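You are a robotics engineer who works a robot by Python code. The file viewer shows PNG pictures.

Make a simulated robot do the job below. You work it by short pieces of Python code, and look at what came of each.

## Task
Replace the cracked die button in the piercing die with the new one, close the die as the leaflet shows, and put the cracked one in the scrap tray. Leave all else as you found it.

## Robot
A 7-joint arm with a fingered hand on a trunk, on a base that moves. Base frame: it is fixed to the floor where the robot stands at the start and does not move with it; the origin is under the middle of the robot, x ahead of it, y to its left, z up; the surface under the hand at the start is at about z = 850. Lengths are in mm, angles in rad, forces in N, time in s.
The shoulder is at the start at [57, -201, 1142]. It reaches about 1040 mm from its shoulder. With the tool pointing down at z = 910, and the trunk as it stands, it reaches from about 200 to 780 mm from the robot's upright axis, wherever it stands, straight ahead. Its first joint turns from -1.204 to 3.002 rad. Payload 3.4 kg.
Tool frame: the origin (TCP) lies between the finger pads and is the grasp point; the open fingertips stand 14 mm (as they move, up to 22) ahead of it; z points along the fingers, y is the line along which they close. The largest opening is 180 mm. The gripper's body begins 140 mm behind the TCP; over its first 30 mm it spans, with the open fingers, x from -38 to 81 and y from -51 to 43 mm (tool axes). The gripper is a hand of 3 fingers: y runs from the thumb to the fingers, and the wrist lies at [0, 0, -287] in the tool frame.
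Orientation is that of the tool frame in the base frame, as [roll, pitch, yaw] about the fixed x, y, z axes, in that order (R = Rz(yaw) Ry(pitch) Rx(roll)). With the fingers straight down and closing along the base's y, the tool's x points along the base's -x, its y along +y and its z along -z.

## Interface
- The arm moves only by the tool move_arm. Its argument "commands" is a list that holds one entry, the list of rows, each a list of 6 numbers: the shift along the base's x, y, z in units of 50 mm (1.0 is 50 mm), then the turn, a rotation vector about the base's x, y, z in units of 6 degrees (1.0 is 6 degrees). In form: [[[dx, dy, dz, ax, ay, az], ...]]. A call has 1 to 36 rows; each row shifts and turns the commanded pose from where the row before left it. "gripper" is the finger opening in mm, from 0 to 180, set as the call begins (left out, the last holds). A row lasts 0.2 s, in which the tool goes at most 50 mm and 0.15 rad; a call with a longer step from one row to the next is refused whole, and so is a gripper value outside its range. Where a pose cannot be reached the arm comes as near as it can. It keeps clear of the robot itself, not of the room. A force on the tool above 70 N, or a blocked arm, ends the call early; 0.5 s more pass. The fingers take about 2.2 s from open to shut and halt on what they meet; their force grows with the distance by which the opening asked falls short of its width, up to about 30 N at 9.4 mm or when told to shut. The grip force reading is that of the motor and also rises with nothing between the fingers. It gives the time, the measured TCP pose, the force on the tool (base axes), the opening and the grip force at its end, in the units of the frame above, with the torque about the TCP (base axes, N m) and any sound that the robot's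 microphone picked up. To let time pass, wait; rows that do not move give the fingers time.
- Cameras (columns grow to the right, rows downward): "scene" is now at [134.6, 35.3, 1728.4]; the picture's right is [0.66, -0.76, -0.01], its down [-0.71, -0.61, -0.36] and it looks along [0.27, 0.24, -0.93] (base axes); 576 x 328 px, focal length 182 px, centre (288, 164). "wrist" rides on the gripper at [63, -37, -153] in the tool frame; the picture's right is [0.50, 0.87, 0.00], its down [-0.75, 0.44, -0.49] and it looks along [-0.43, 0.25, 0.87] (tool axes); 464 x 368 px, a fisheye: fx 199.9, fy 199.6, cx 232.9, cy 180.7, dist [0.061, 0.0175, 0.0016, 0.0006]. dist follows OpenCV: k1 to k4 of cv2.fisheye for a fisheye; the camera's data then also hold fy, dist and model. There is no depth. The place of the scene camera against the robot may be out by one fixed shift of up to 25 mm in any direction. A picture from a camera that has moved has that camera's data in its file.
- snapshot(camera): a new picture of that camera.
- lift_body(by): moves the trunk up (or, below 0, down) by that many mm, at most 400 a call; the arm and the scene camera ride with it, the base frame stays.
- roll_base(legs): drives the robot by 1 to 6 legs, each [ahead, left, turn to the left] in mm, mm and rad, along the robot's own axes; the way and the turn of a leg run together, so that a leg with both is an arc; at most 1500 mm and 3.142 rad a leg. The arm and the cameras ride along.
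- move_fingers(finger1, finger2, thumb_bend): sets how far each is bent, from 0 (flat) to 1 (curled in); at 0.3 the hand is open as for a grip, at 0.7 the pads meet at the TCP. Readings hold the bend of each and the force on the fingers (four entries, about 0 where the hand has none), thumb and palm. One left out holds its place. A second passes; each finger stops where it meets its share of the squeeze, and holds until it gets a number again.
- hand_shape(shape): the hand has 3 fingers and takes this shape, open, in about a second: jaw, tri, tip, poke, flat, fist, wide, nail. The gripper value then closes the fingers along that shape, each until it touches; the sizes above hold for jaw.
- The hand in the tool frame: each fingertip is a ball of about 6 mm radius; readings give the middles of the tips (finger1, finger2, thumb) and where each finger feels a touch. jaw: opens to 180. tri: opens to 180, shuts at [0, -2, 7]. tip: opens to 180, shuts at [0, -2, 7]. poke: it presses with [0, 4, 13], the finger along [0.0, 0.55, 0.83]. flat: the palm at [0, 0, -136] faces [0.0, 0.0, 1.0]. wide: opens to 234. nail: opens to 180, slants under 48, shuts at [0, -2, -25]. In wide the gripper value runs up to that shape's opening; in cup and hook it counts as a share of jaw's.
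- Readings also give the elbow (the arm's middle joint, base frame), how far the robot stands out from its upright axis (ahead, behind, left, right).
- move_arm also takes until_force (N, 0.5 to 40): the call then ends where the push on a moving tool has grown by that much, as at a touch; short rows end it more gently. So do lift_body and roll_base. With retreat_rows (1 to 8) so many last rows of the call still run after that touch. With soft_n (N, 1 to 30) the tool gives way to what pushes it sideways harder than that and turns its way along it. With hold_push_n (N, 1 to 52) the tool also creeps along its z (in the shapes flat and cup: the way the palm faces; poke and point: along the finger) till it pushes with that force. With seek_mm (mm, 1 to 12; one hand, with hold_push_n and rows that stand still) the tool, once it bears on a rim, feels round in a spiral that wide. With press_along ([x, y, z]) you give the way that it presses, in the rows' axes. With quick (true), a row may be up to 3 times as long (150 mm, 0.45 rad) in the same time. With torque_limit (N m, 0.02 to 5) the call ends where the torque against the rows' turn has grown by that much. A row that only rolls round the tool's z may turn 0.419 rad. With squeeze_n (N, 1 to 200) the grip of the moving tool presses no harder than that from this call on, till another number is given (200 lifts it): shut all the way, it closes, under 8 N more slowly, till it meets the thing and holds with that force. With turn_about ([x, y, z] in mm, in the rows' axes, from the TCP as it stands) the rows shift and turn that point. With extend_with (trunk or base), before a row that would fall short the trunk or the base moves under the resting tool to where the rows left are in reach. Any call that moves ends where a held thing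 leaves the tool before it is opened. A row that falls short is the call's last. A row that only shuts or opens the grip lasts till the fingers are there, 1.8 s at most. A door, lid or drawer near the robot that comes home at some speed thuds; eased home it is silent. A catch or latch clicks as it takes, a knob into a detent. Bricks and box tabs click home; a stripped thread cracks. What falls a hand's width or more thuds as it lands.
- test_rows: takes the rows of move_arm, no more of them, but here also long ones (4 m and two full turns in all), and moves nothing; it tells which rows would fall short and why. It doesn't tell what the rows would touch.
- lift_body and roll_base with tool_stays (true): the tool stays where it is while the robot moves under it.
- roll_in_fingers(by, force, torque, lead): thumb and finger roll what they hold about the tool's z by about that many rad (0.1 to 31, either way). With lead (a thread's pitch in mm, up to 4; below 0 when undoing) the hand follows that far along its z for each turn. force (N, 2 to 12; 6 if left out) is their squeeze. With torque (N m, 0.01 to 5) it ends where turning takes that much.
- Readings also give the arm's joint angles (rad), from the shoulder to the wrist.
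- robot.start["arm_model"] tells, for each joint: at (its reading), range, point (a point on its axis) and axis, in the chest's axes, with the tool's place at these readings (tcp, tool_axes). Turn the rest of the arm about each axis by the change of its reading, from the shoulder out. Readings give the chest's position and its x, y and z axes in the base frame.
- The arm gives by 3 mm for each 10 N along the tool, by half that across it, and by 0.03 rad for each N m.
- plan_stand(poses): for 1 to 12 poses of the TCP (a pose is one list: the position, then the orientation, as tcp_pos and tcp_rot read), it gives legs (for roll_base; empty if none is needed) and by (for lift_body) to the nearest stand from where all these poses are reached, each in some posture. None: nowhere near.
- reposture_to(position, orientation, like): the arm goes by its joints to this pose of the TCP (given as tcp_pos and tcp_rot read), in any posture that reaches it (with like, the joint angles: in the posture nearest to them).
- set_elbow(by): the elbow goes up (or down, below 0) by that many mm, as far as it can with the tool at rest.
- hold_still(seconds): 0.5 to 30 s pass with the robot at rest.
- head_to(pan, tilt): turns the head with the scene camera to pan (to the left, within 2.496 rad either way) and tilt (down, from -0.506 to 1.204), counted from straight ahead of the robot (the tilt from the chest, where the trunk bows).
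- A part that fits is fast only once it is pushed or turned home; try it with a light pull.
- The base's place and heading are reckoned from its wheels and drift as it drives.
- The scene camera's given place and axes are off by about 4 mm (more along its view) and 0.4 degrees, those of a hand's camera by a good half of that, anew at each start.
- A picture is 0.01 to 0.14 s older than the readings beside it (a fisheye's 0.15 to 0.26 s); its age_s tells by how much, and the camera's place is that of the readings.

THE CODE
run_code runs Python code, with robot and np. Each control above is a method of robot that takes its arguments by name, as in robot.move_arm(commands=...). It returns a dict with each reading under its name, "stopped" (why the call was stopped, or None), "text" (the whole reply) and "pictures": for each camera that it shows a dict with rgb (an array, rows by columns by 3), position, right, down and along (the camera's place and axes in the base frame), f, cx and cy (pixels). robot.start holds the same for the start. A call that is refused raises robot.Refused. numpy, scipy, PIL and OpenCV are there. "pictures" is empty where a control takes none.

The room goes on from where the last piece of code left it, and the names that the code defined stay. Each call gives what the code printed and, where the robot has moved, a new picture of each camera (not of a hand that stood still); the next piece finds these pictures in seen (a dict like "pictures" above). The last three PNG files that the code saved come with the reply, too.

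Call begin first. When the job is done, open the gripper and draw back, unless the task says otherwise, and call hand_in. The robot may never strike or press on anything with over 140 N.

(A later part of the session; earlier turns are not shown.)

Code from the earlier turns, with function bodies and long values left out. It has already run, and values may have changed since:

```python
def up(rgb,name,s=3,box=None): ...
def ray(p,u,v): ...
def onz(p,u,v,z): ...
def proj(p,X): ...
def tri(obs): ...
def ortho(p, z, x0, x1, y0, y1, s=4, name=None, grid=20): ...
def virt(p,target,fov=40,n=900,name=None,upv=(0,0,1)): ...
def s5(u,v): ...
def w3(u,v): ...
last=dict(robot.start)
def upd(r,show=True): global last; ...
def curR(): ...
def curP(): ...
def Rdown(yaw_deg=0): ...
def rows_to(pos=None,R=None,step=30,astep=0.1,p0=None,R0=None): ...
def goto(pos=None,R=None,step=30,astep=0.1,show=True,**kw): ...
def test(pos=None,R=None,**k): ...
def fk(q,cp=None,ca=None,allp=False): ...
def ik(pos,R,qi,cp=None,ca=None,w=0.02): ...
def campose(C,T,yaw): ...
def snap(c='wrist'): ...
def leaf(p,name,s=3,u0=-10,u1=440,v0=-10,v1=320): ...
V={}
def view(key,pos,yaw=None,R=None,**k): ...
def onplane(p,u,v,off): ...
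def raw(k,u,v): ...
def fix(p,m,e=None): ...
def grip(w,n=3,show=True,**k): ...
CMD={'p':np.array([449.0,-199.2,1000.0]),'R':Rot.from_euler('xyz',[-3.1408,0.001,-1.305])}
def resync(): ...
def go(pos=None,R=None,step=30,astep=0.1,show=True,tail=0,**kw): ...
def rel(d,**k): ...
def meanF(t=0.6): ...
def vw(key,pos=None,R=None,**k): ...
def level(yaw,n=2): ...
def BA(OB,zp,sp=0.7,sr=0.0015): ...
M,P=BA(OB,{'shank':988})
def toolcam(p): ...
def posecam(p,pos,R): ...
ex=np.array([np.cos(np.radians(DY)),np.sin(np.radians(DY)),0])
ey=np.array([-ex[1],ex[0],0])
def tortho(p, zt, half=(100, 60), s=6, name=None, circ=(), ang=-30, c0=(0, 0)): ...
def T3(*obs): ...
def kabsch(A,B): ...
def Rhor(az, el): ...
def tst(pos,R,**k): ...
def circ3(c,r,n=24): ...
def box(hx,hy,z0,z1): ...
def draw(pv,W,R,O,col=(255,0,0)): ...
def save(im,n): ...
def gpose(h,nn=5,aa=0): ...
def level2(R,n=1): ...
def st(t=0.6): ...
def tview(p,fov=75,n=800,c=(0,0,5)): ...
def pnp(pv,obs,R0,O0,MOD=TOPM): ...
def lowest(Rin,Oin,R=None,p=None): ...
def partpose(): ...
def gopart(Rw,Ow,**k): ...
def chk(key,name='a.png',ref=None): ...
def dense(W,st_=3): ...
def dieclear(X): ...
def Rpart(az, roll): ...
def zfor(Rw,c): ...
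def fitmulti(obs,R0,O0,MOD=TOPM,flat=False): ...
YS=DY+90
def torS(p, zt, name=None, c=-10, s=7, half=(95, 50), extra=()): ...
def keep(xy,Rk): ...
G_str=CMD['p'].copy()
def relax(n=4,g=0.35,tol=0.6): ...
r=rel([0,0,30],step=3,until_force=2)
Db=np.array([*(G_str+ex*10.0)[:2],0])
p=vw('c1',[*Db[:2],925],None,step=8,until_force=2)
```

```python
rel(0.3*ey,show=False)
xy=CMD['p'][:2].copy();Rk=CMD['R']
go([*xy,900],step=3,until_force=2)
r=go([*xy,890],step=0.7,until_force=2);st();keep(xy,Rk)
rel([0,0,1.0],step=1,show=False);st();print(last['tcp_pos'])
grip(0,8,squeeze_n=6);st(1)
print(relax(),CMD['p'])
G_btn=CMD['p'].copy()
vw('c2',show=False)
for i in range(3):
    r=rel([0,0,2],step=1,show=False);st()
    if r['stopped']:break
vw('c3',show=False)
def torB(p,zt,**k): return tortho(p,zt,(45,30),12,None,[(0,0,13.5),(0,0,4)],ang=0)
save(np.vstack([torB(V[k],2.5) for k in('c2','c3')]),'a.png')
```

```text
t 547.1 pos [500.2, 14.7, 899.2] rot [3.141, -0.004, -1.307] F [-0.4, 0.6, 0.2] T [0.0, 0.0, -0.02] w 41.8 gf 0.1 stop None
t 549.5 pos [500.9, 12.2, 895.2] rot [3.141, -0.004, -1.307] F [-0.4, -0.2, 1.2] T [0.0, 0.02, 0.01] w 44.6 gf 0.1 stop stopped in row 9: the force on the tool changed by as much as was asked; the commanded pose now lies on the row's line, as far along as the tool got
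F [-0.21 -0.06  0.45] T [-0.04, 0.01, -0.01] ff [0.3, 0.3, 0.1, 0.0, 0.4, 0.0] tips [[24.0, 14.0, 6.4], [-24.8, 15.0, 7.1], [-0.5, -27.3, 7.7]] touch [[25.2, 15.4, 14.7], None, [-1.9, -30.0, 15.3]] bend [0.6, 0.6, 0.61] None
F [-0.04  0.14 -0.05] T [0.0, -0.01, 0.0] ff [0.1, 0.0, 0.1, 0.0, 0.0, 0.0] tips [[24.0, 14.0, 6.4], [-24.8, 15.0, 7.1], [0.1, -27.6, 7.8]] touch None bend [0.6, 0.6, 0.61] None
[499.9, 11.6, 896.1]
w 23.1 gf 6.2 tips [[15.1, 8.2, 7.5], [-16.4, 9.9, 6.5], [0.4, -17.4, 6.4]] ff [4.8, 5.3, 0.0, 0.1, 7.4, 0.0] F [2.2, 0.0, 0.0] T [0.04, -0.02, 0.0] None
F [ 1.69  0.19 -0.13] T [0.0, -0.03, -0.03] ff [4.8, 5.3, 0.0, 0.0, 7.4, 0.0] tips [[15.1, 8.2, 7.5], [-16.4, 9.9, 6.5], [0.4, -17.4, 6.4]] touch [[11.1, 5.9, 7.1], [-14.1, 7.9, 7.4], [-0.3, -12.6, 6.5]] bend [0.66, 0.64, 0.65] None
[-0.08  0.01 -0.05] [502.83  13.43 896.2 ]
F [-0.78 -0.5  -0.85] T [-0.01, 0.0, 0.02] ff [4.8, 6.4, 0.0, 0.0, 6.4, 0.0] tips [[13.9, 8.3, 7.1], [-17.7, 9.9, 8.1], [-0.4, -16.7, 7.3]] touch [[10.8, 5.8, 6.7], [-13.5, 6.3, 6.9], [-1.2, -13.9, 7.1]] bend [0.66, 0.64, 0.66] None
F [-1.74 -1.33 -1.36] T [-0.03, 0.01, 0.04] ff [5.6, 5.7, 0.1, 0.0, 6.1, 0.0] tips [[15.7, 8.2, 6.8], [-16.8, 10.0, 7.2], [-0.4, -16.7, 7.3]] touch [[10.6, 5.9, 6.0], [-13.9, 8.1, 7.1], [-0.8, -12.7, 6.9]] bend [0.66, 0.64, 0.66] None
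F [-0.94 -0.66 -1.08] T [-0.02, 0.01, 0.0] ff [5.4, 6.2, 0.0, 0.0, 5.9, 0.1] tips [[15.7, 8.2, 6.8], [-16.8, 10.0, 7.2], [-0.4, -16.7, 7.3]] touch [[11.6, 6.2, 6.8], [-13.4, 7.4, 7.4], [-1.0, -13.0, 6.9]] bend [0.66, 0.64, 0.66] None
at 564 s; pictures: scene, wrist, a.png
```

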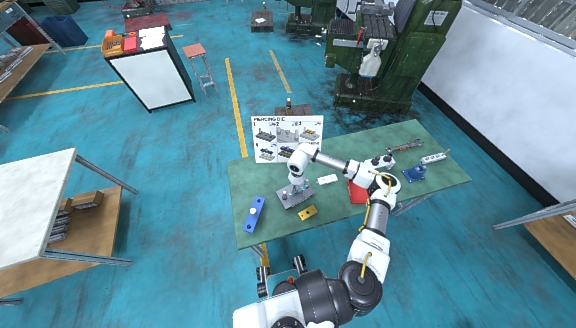

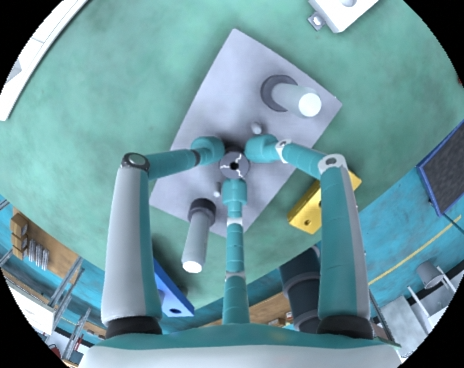

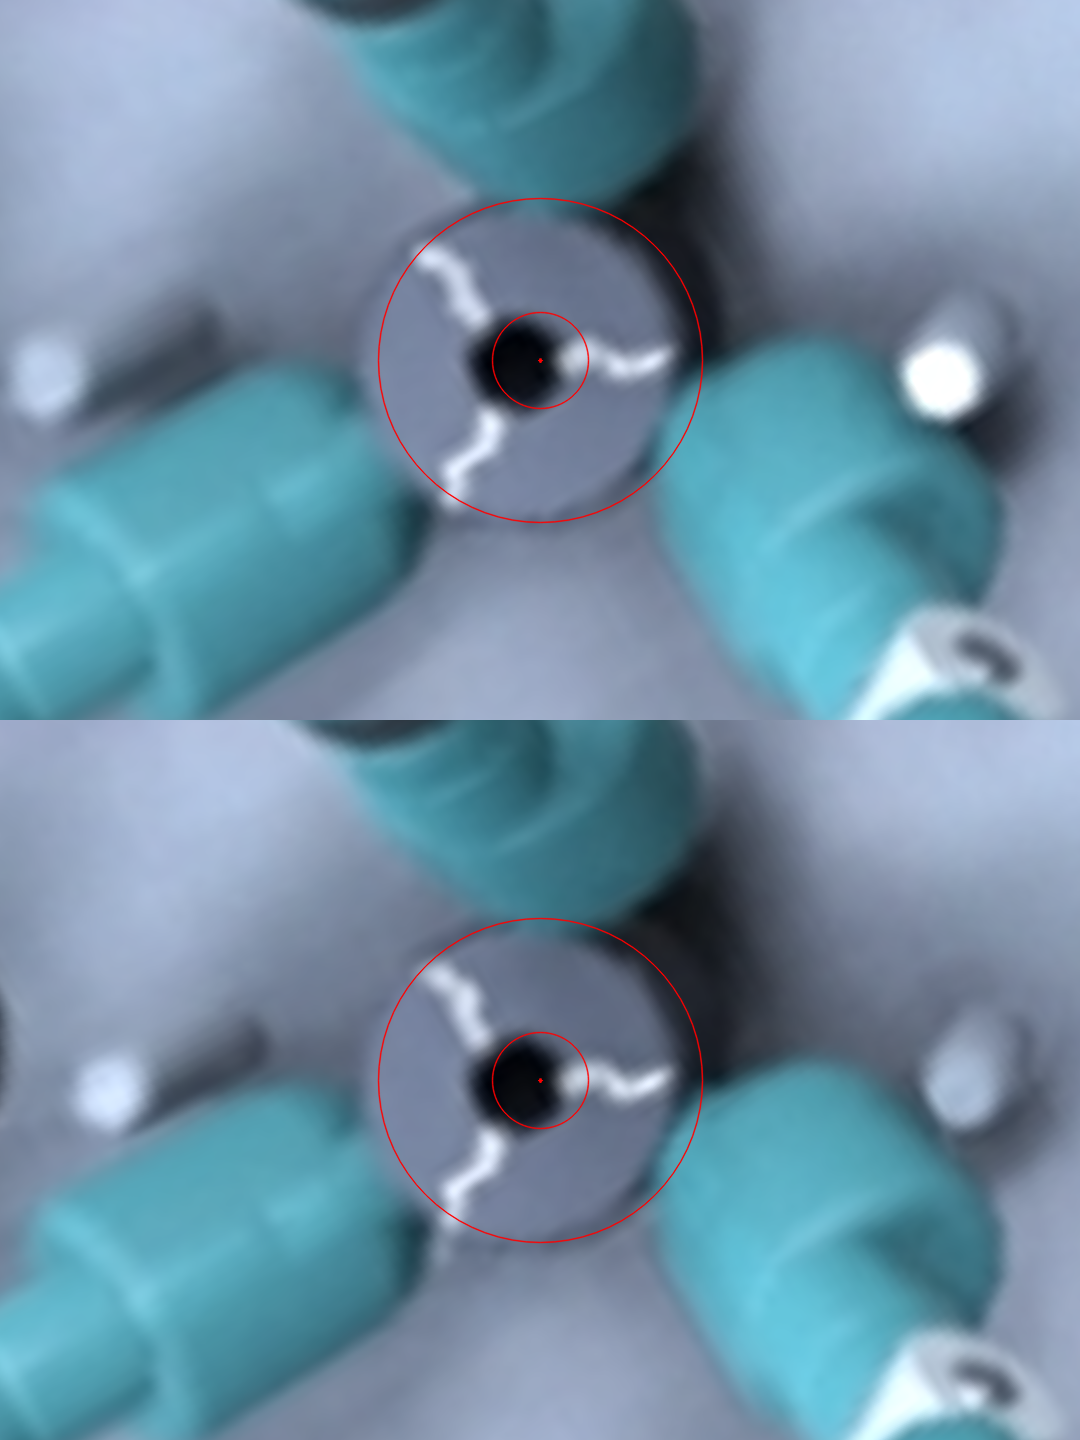

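```python
for i in range(4):
    F=relax(3);r=rel([0,0,4],step=1,show=False);print(F,CMD['p'],last['finger forces'],r['stopped'])
    if r['stopped']:break
B_above=CMD['p'].copy();vw('c4',show=False)
r=go([*CMD['p'][:2],1000],step=6);st()
if not r['stopped']:
    p=vw('c5',[430,-355,990],None,step=12);st()
    ortho(fix(p,M),880,300,640,-520,-200,3,'a.png',20);
```

```text
[-0.49 -0.03 -0.95] [502.38  13.19 906.2 ] [4.7, 5.9, 0.0, 0.0, 6.7, 0.1] None
[-0.36  0.19 -0.72] [502.38  13.19 910.2 ] [4.8, 5.9, 0.0, 0.0, 6.7, 0.0] None
[-0.16  0.02 -0.94] [502.38  13.19 914.2 ] [3.9, 5.7, 0.0, 0.0, 6.5, 0.0] None
[-0.12  0.34 -0.86] [502.38  13.19 918.2 ] [4.3, 6.8, 0.0, 0.0, 7.0, 0.1] None
t 576.1 pos [499.9, 12.9, 1000.0] rot [3.141, -0.004, -1.307] F [-0.1, -0.1, 0.0] T [-0.03, 0.0, 0.03] w 22.6 gf 5.9 stop None
F [-0.08  0.16 -0.98] T [0.0, 0.02, 0.02] ff [4.5, 5.6, 0.0, 0.0, 6.6, 0.1] tips [[15.7, 8.2, 6.8], [-16.3, 9.9, 7.2], [-0.4, -16.7, 7.3]] touch [[11.0, 5.8, 6.2], [-14.4, 8.2, 7.3], [-1.5, -13.6, 7.8]] bend [0.65, 0.64, 0.66] None
t 583.7 pos [426.6, -356.3, 990.3] rot [3.141, -0.002, -1.307] F [0.7, 1.1, -0.5] T [0.0, -0.01, -0.03] w 23.0 gf 5.8 stop None
F [ 0.08  0.31 -0.48] T [0.01, 0.05, 0.02] ff [4.2, 5.7, 0.0, 0.0, 6.3, 0.1] tips [[15.7, 8.2, 6.8], [-17.3, 11.7, 7.0], [-0.6, -17.5, 7.0]] touch [[11.2, 6.2, 6.8], [-14.0, 8.4, 7.8], [-1.3, -12.9, 6.7]] bend [0.65, 0.64, 0.66] None
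at 585 s; pictures: scene, wrist, a.png
```

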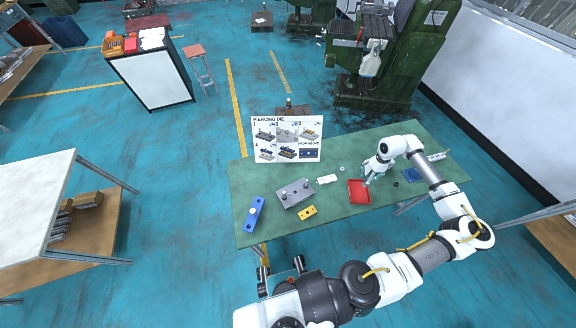

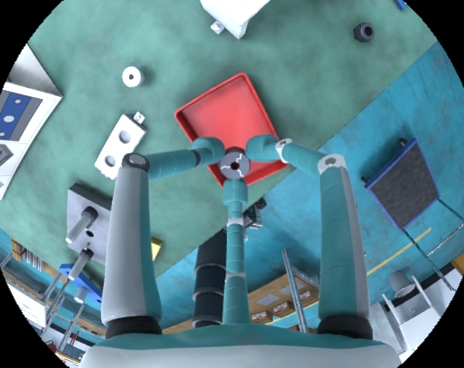

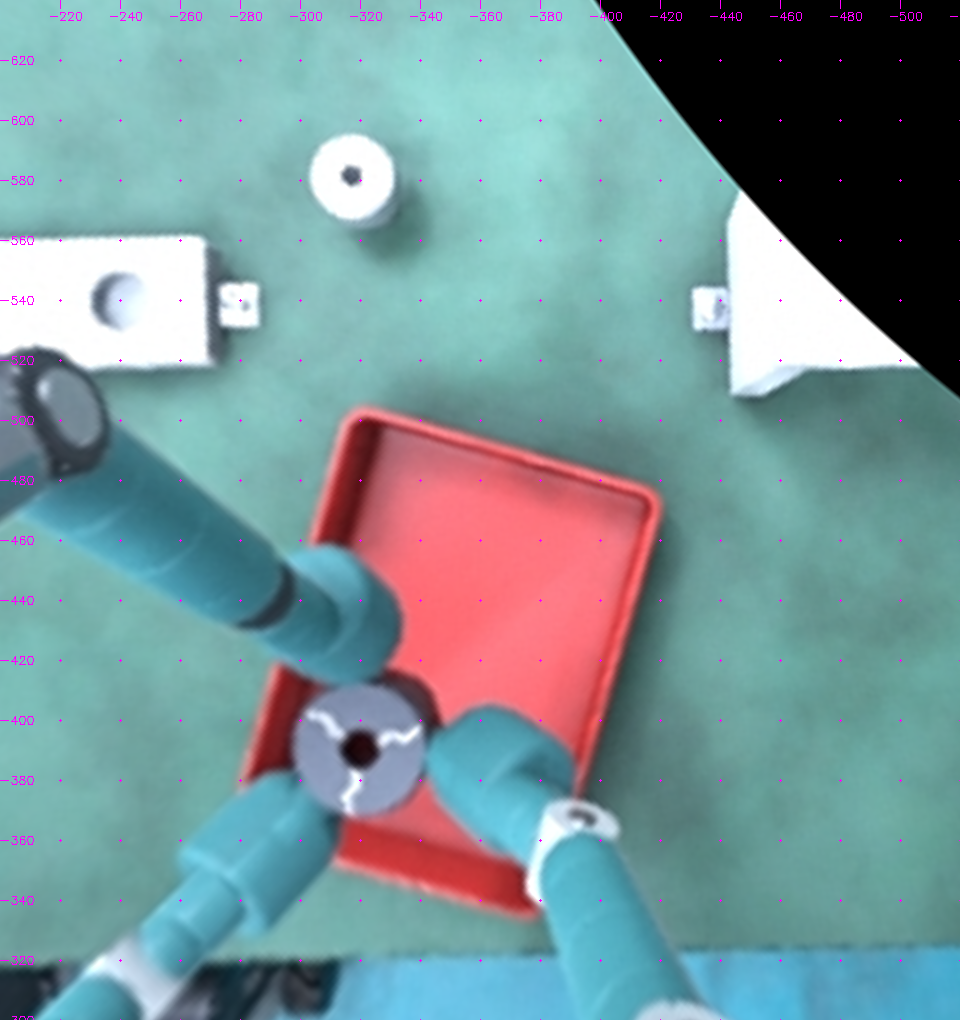

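```python
go([422,-348,960],step=8)
r=go([422,-348,895],step=4,until_force=2)
xy=CMD['p'][:2].copy();Rk=CMD['R']
if not r['stopped']:
    r=go([*xy,870],step=0.8,until_force=1.5);keep(xy,Rk)
st();print(last['tcp_pos']);z_tray=last['tcp_pos'][2]
grip(40,6)
r=go([*xy,940],step=4,until_force=2)
p=vw('c6',[*xy,980],None,step=10)
virt(p,[420,-349,865],50,800,'a.png',upv=(1,0,0));
```

```text
t 586.2 pos [418.9, -349.7, 960.4] rot [3.141, -0.004, -1.307] F [-0.5, 0.4, -1.3] T [0.03, 0.02, 0.0] w 23.2 gf 5.7 stop None
t 590.0 pos [419.2, -347.8, 896.2] rot [3.14, -0.004, -1.307] F [0.3, 0.3, -1.7] T [-0.01, 0.0, 0.0] w 22.7 gf 5.7 stop None
t 594.1 pos [419.4, -347.0, 883.4] rot [3.141, -0.004, -1.307] F [0.6, 0.0, -0.6] T [-0.02, 0.0, 0.03] w 22.8 gf 5.8 stop stopped in row 18: the force on the tool changed by as much as was asked; the commanded pose now lies on the row's line, as far along as the tool got
F [-0.06  0.13  0.06] T [0.01, 0.01, 0.03] ff [4.9, 6.1, 0.1, 0.1, 6.4, 0.1] tips [[14.1, 8.1, 6.6], [-16.8, 9.3, 6.4], [0.0, -17.6, 7.1]] touch [[10.9, 6.3, 7.3], [-14.8, 8.1, 7.1], [-1.3, -12.8, 7.1]] bend [0.65, 0.64, 0.66] None
[419.5, -347.0, 883.4]
w 40.1 gf 0.0 tips [[22.7, 12.9, 6.8], [-23.7, 12.9, 6.7], [-0.2, -25.8, 7.2]] ff [0.0, 0.0, 0.0, 0.1, 0.0, 0.0] F [-0.5, 0.1, 0.7] T [0.0, 0.0, 0.0] None
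t 600.4 pos [420.7, -347.5, 939.5] rot [3.141, -0.004, -1.307] F [-0.6, 0.9, 0.3] T [0.0, -0.01, -0.02] w 40.1 gf 0.0 stop None
t 601.7 pos [418.8, -348.5, 979.6] rot [3.141, -0.004, -1.307] F [0.1, 0.1, 0.3] T [-0.01, -0.03, 0.0] w 40.1 gf 0.0 stop None
at 602 s; pictures: scene, wrist, a.png
```

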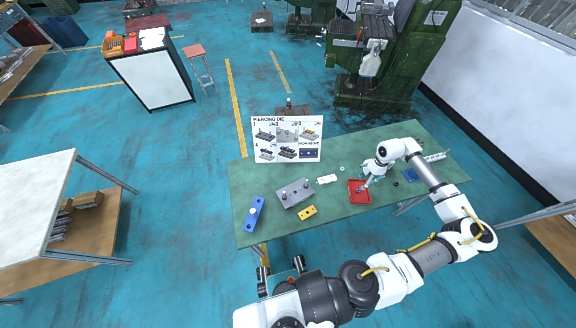

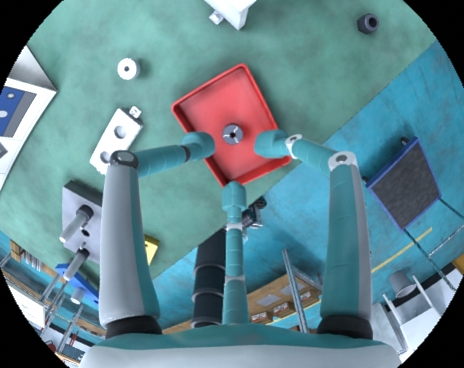

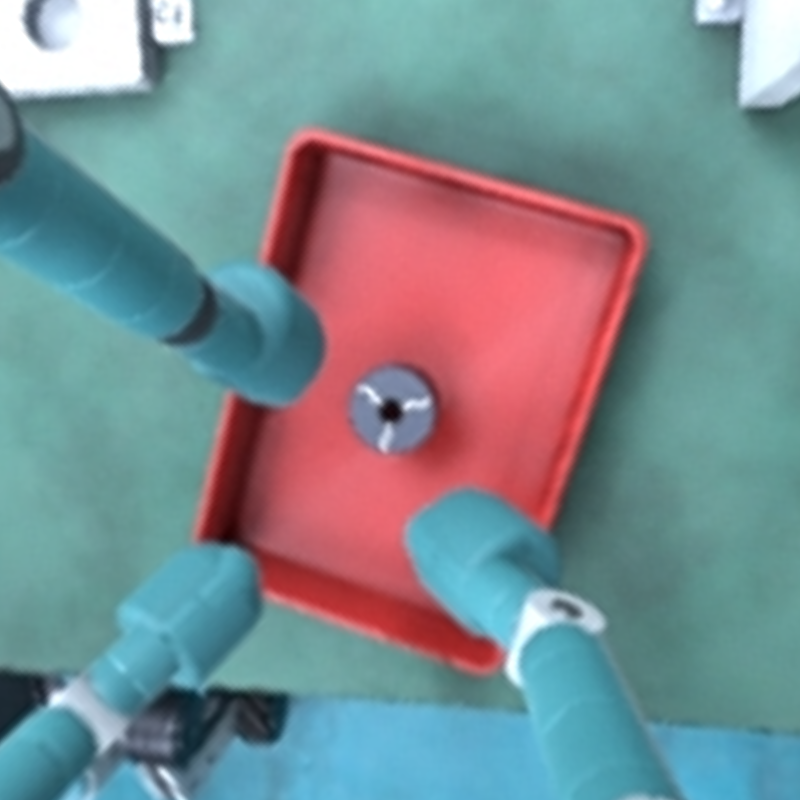

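```python
go([420,-348,1010],step=15)
camoff=Rdown(YS).apply([61.7,-37.7,0])
tgt=np.array([501,13,0])-camoff
go([tgt[0],tgt[1],1010],step=30)
p=vw('h1',[tgt[0],tgt[1],985],None,step=8,until_force=2)
virt(p,[500,13,880],40,900,'a.png',upv=ex);
```

```text
t 603.3 pos [417.5, -348.1, 1009.1] rot [3.141, -0.004, -1.307] F [0.1, 0.2, 0.7] T [0.0, -0.01, 0.0] w 40.1 gf 0.1 stop None
t 606.6 pos [445.8, 60.9, 1008.5] rot [3.141, -0.006, -1.307] F [-0.1, 0.9, 0.3] T [-0.03, -0.02, 0.02] w 40.1 gf 0.0 stop None
t 608.1 pos [446.3, 63.9, 984.7] rot [3.141, -0.004, -1.307] F [-0.3, -0.5, 0.1] T [-0.02, -0.02, 0.03] w 40.1 gf 0.2 stop None
at 609 s; pictures: scene, wrist, a.png
```

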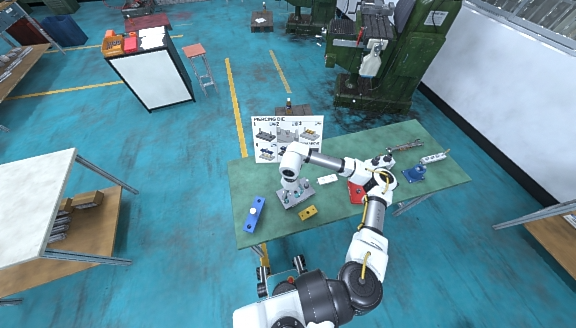

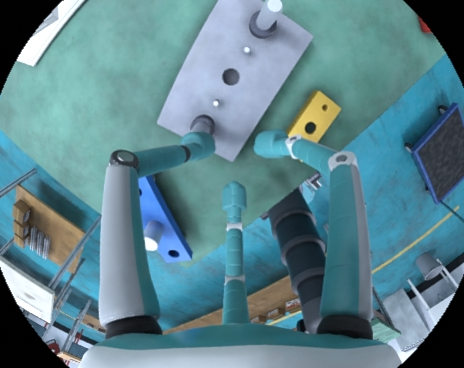

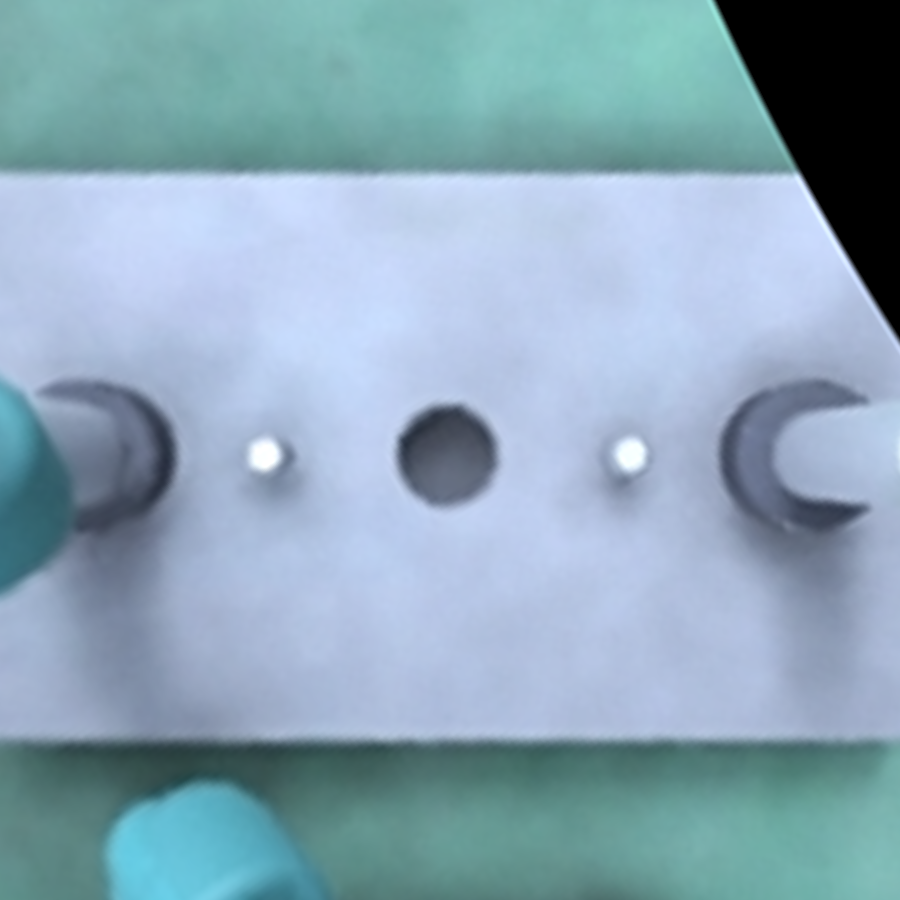

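```python
go([*CMD['p'][:2],1010],step=12)
go([583,-317,1010],step=30,gripper=46)
p=vw('k1',[583,-317,912],None,step=8,until_force=2)
save(torB(p,last['tcp_pos'][2]-877.5),'a.png');print(last['joint angles'])
```

```text
t 609.7 pos [445.6, 62.5, 1009.3] rot [3.141, -0.004, -1.307] F [0.5, 0.9, -0.4] T [0.01, 0.0, -0.04] w 40.1 gf 0.1 stop None
t 613.1 pos [580.3, -316.6, 1011.6] rot [3.138, 0.0, -1.307] F [-0.4, 0.2, -0.1] T [0.01, 0.03, 0.01] w 45.9 gf 0.0 stop None
t 617.5 pos [579.4, -317.3, 911.8] rot [3.142, -0.003, -1.306] F [0.6, 0.3, 1.0] T [-0.02, -0.03, 0.01] w 45.9 gf 0.1 stop None
[1.279, 1.108, -1.253, 1.1, -1.719, 1.536, -0.293]
at 618 s; pictures: scene, wrist, a.png
```

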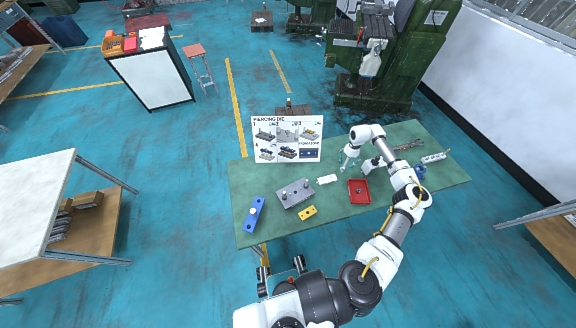

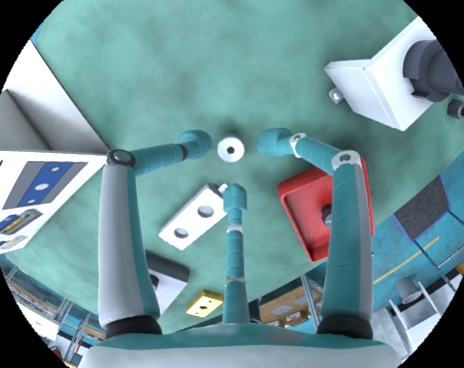

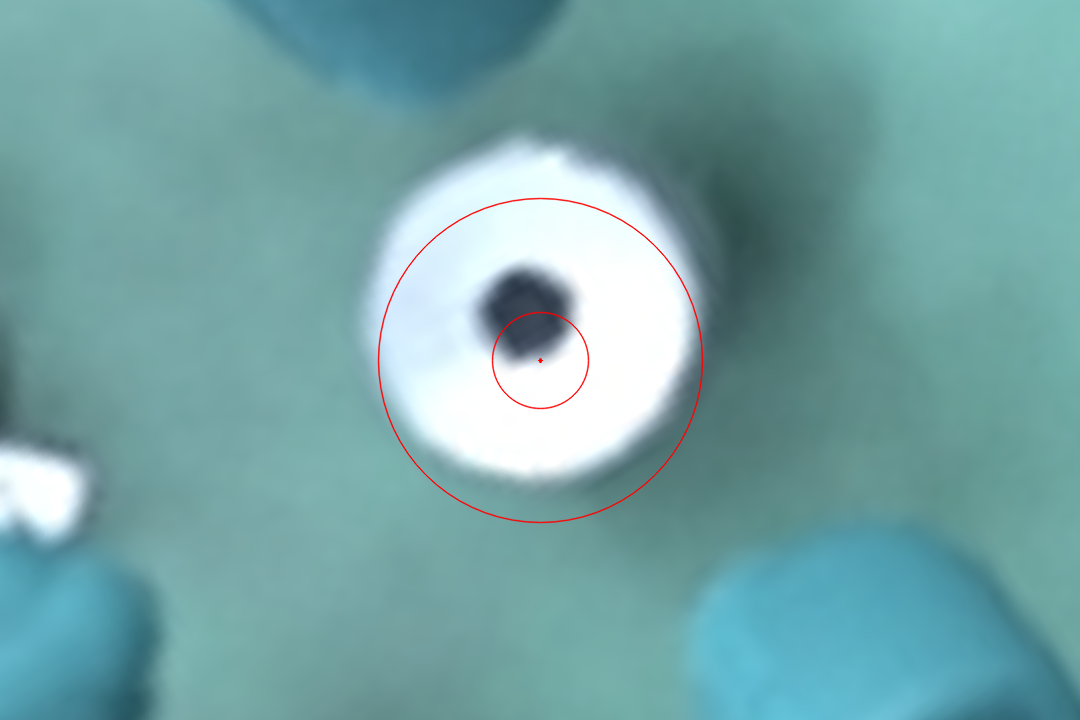

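```python
rel(4.0*ex+0.2*ey,show=False)
r=go([*CMD['p'][:2],881],step=3,until_force=1.5)
p=vw('k2');save(np.vstack([torB(p,2.5),torB(V['c2'],2.5)]),'a.png')
```

```text
t 621.3 pos [583.7, -316.0, 883.2] rot [3.142, -0.003, -1.306] F [0.5, 0.3, 0.7] T [0.0, -0.01, 0.01] w 45.9 gf 0.1 stop None
t 621.5 pos [583.7, -316.0, 883.1] rot [3.142, -0.003, -1.306] F [-0.1, 0.6, 0.3] T [-0.01, 0.03, -0.04] w 45.9 gf 0.0 stop None
at 622 s; pictures: scene, wrist, a.png
```

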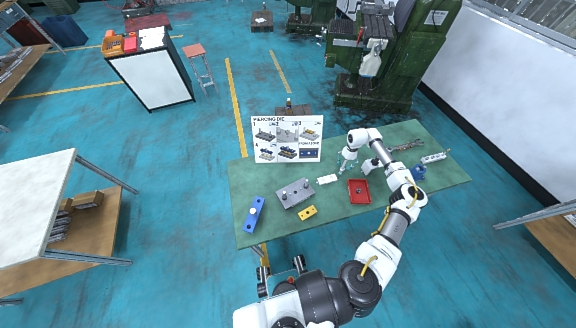

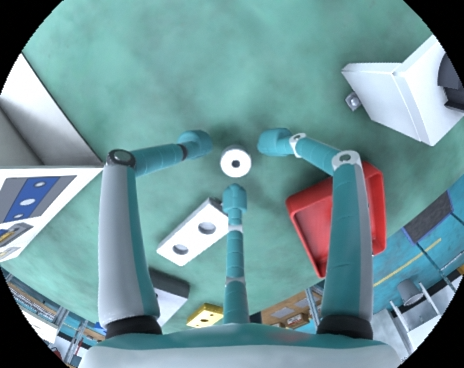

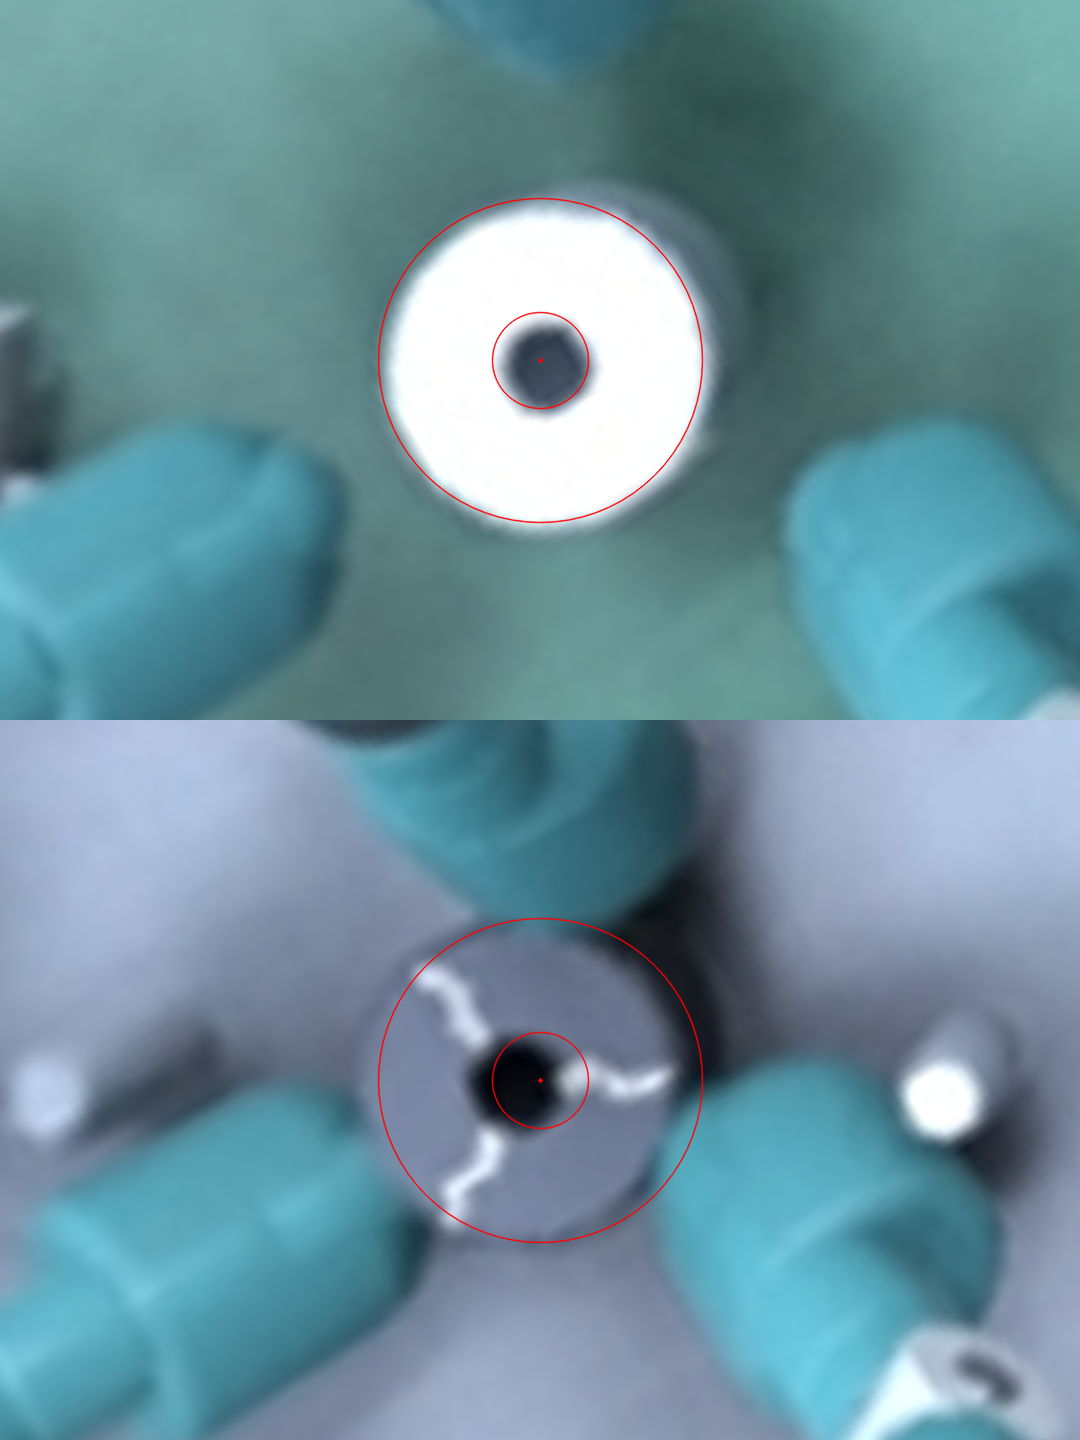

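```python
rel(-1.2*ey-0.5*ex+[0,0,-1.2],show=False,tail=1)
grip(32,3)
grip(0,8,squeeze_n=6);st(1);print(last['tcp_pos'])
vw('k3',show=False)
r=rel([0,0,10],step=2);st()
vw('k4',show=False)
save(np.vstack([torB(V['k3'],2.5),torB(V['k4'],2.5)]),'a.png')
```

```text
w 32.0 gf 0.1 tips [[18.7, 11.3, 7.0], [-18.2, 10.7, 7.2], [0.2, -22.0, 7.8]] ff [0.0, 0.1, 0.1, 0.0, 0.0, 0.0] F [-0.6, -0.6, -0.6] T [0.0, 0.03, 0.01] None
w 25.7 gf 6.5 tips [[16.6, 9.7, 7.1], [-16.1, 9.2, 7.4], [0.6, -17.3, 6.2]] ff [4.7, 4.8, 0.0, 0.0, 4.9, 0.0] F [0.1, -1.3, -0.2] T [0.03, 0.02, -0.02] None
F [ 0.08  0.04 -0.07] T [-0.01, 0.01, 0.0] ff [5.5, 5.6, 0.1, 0.0, 4.7, 0.1] tips [[16.6, 9.7, 7.1], [-16.1, 9.2, 7.4], [0.6, -17.3, 6.2]] touch [[12.0, 7.5, 6.9], [-11.8, 8.2, 6.6], [0.6, -13.1, 5.8]] bend [0.65, 0.65, 0.64] None
[582.7, -317.2, 880.6]
t 630.0 pos [584.3, -318.5, 892.0] rot [3.142, -0.003, -1.306] F [0.0, -0.5, -1.3] T [-0.01, 0.02, 0.0] w 25.1 gf 6.1 stop None
F [-0.01 -0.12 -1.31] T [0.01, 0.01, 0.01] ff [5.7, 5.7, 0.1, 0.0, 4.3, 0.1] tips [[16.6, 9.7, 7.1], [-16.1, 9.2, 7.4], [-0.3, -18.1, 6.5]] touch [[12.5, 8.0, 7.3], [-12.3, 8.0, 7.4], [0.1, -12.7, 6.4]] bend [0.65, 0.65, 0.65] None
at 631 s; pictures: scene, wrist, a.png
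```

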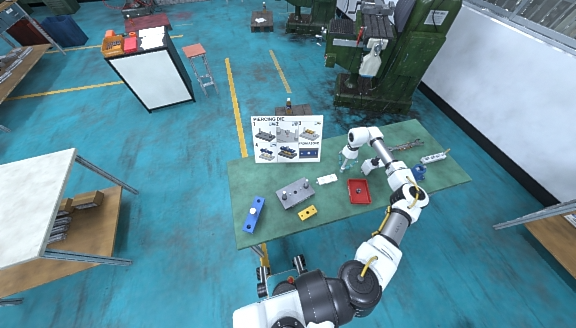

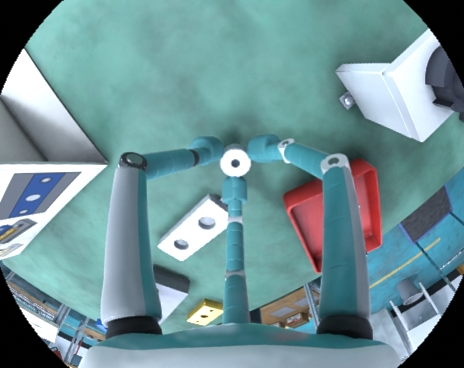

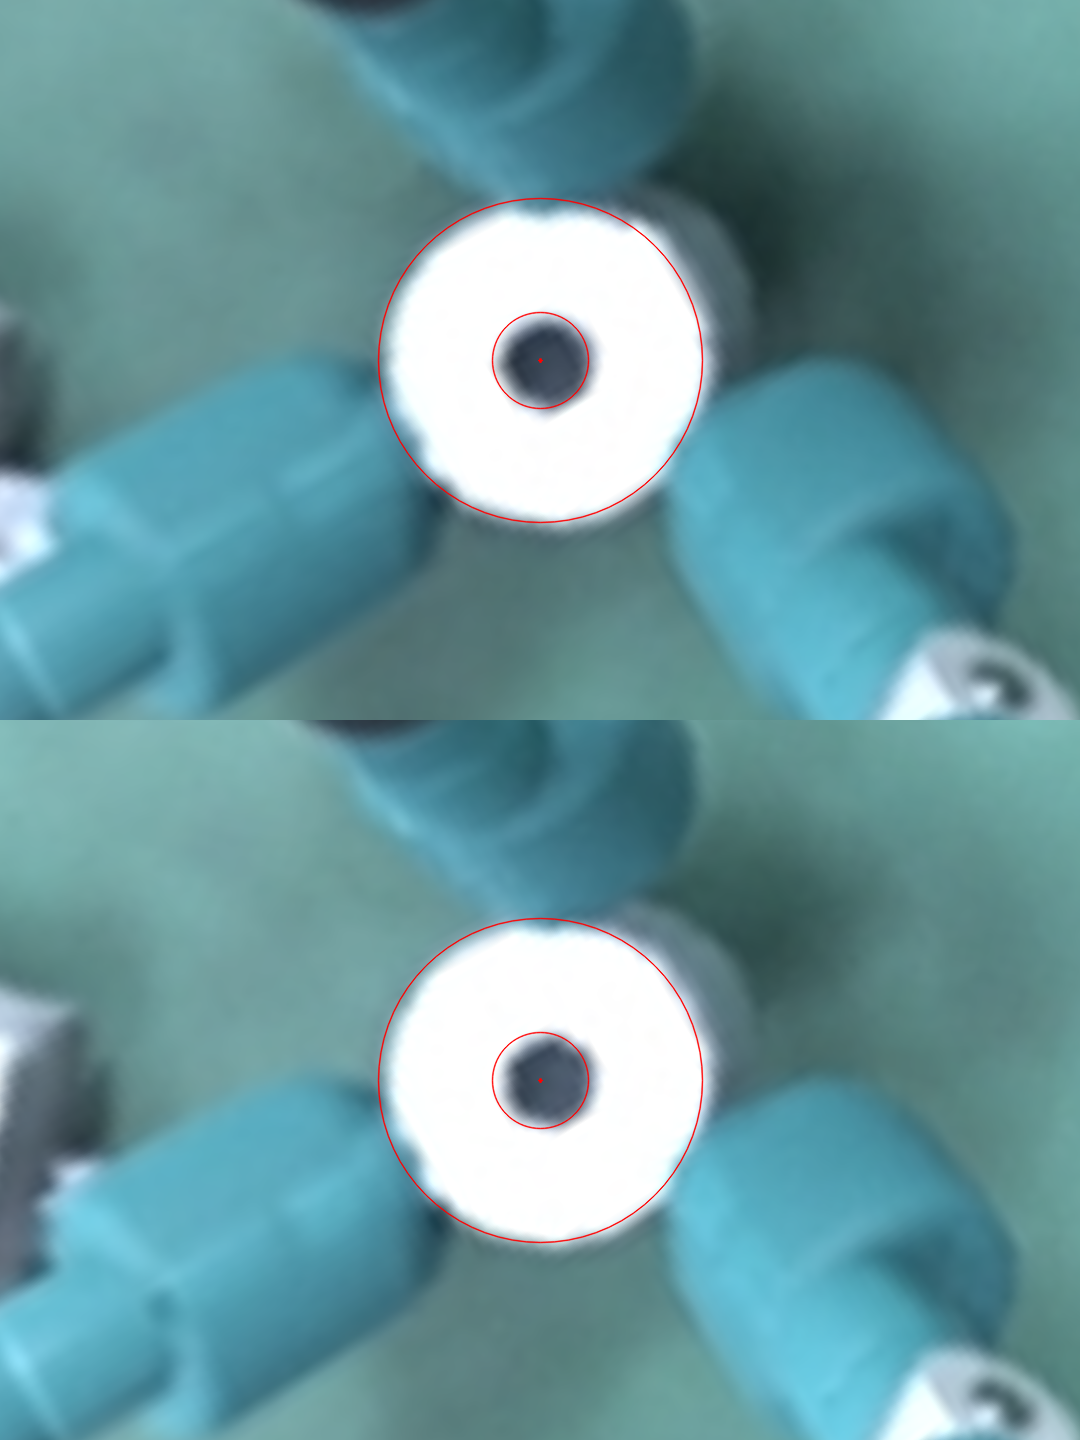

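```python
go([*CMD['p'][:2],1005],step=8)
go([*B_above[:2],1005],step=14);st()
p=vw('k5',B_above+[0,0,2],None,step=5,until_force=2);print(last['tcp_pos'],V['c4']['tcp'])
save(np.vstack([tortho(V[k],V[k]['cmd'][2]-881,(90,30),7,None,[(0,0,10.5),(36,0,3.5),(-36,0,3.5),(72,0,14),(-72,0,14)],ang=0) for k in('c4','k5')]+[tortho(V[k],2.5,(90,30),7,None,[(0,0,13.5)],ang=0) for k in('k5',)]),'a.png')
```

```text
t 635.0 pos [582.8, -316.2, 1005.8] rot [3.142, -0.003, -1.306] F [0.2, 0.3, 0.0] T [-0.04, 0.0, -0.01] w 25.0 gf 5.6 stop None
t 640.5 pos [496.2, 12.3, 1007.5] rot [3.142, -0.005, -1.306] F [1.1, -0.8, -0.4] T [0.0, -0.01, 0.02] w 24.8 gf 6.4 stop None
F [-0.08  0.01 -1.21] T [0.0, -0.01, 0.0] ff [5.3, 5.5, 0.0, 0.1, 4.7, 0.0] tips [[15.4, 10.1, 6.2], [-16.1, 8.7, 6.7], [0.2, -17.3, 7.1]] touch [[11.0, 7.9, 6.9], [-11.7, 7.7, 6.8], [0.0, -13.1, 7.1]] bend [0.65, 0.65, 0.65] None
t 645.2 pos [498.2, 13.8, 922.1] rot [3.142, -0.003, -1.306] F [0.2, -0.3, -0.9] T [0.01, 0.02, -0.03] w 24.8 gf 6.5 stop None
[498.2, 13.9, 922.1] [501.6  13.8 919.6]
at 646 s; pictures: scene, wrist, a.png
```

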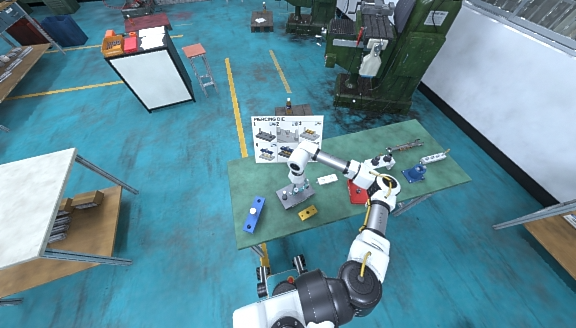

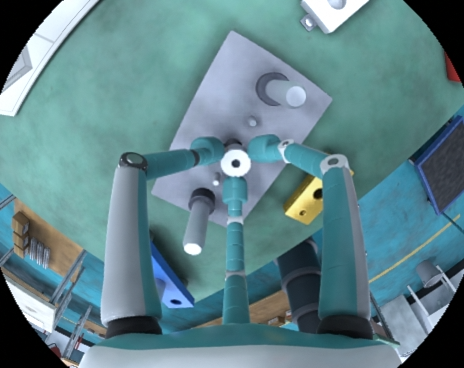

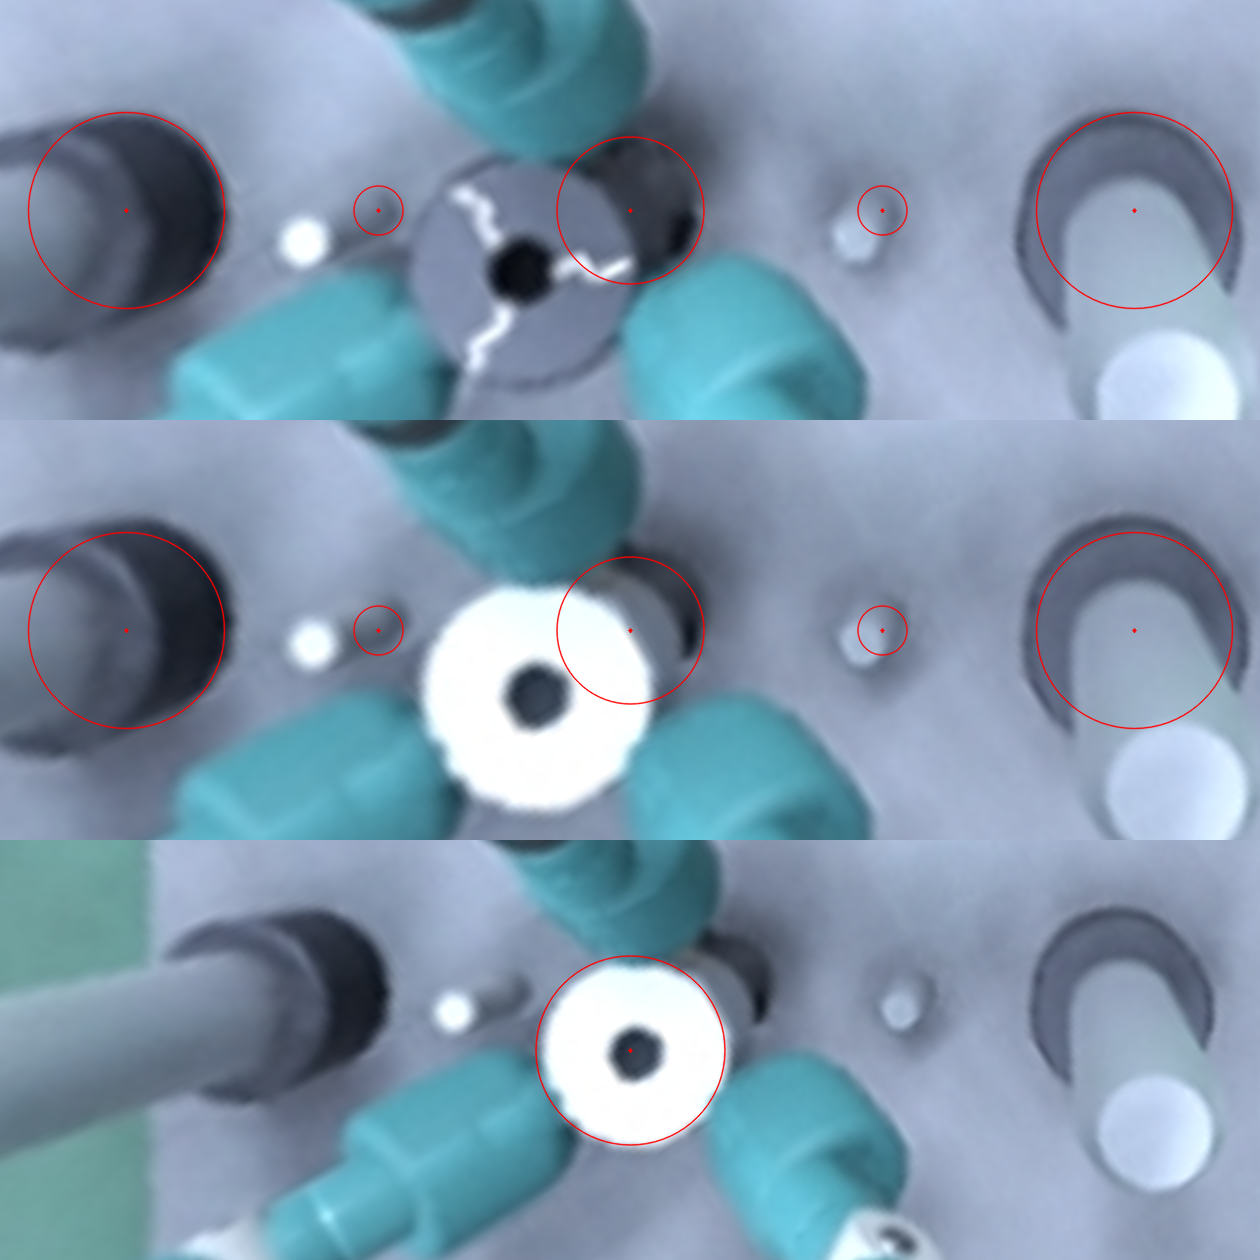

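```python
rel(2.7*ex+0.6*ey,show=False,tail=1)
xy=CMD['p'][:2].copy();Rk=CMD['R']
rel([0,0,-7],step=2,show=False)
for i in range(12):
    r=rel([0,0,-1.5],step=1.5,show=False);F=meanF();print(round(CMD['p'][2],1),last['tcp_pos'],F,last['finger forces'],r['stopped'])
    if F[2]>1.0 or r['stopped']:break
    if np.hypot(F[0],F[1])>0.9: relax(2)
vw('k6',show=False)
save(np.vstack([tortho(V[k],V[k]['cmd'][2]-881,(90,30),7,None,[(0,0,10.5),(36,0,3.5),(-36,0,3.5),(72,0,14),(-72,0,14)],ang=0) for k in('c2','k6')]),'a.png')
```

```text
911.7 [500.4, 15.3, 914.7] [ 0.25 -0.19 -0.62] [6.0, 5.6, 0.1, 0.0, 4.5, 0.0] None
910.2 [498.4, 14.6, 911.9] [ 0.21  0.07 -0.73] [6.0, 5.5, 0.1, 0.0, 4.3, 0.1] None
908.7 [500.4, 16.2, 911.5] [ 0.17 -0.42 -0.88] [5.5, 5.1, 0.0, 0.0, 3.8, 0.0] None
907.2 [501.0, 15.7, 909.9] [-0.11 -0.15 -0.76] [5.5, 5.1, 0.0, 0.0, 3.8, 0.1] None
905.7 [500.3, 15.3, 906.9] [-0.44  0.04 -0.75] [5.5, 5.1, 0.0, 0.1, 3.8, 0.0] None
904.2 [501.3, 15.4, 906.4] [-0.59 -0.63 -0.66] [5.8, 5.0, 0.1, 0.0, 3.7, 0.0] None
902.7 [500.5, 15.9, 904.2] [-0.34  0.01 -0.95] [5.6, 5.2, 0.0, 0.1, 4.0, 0.0] None
901.2 [500.4, 13.8, 902.8] [-0.14 -0.21 -0.7 ] [5.7, 5.1, 0.0, 0.0, 3.8, 0.1] None
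899.7 [501.0, 14.1, 902.1] [-0.07  0.33 -0.43] [5.3, 5.4, 0.1, 0.0, 3.9, 0.0] None
898.2 [501.5, 14.0, 901.4] [-0.55  0.36 -0.61] [5.6, 5.4, 0.1, 0.0, 3.7, 0.0] None
896.7 [501.6, 14.7, 897.8] [-0.81 -0.11 -0.64] [5.7, 5.3, 0.0, 0.0, 3.7, 0.0] None
895.2 [500.7, 15.8, 896.9] [-0.85 -0.15 -0.39] [5.8, 4.7, 0.1, 0.1, 4.3, 0.1] None
at 664 s; pictures: scene, wrist, a.png
```

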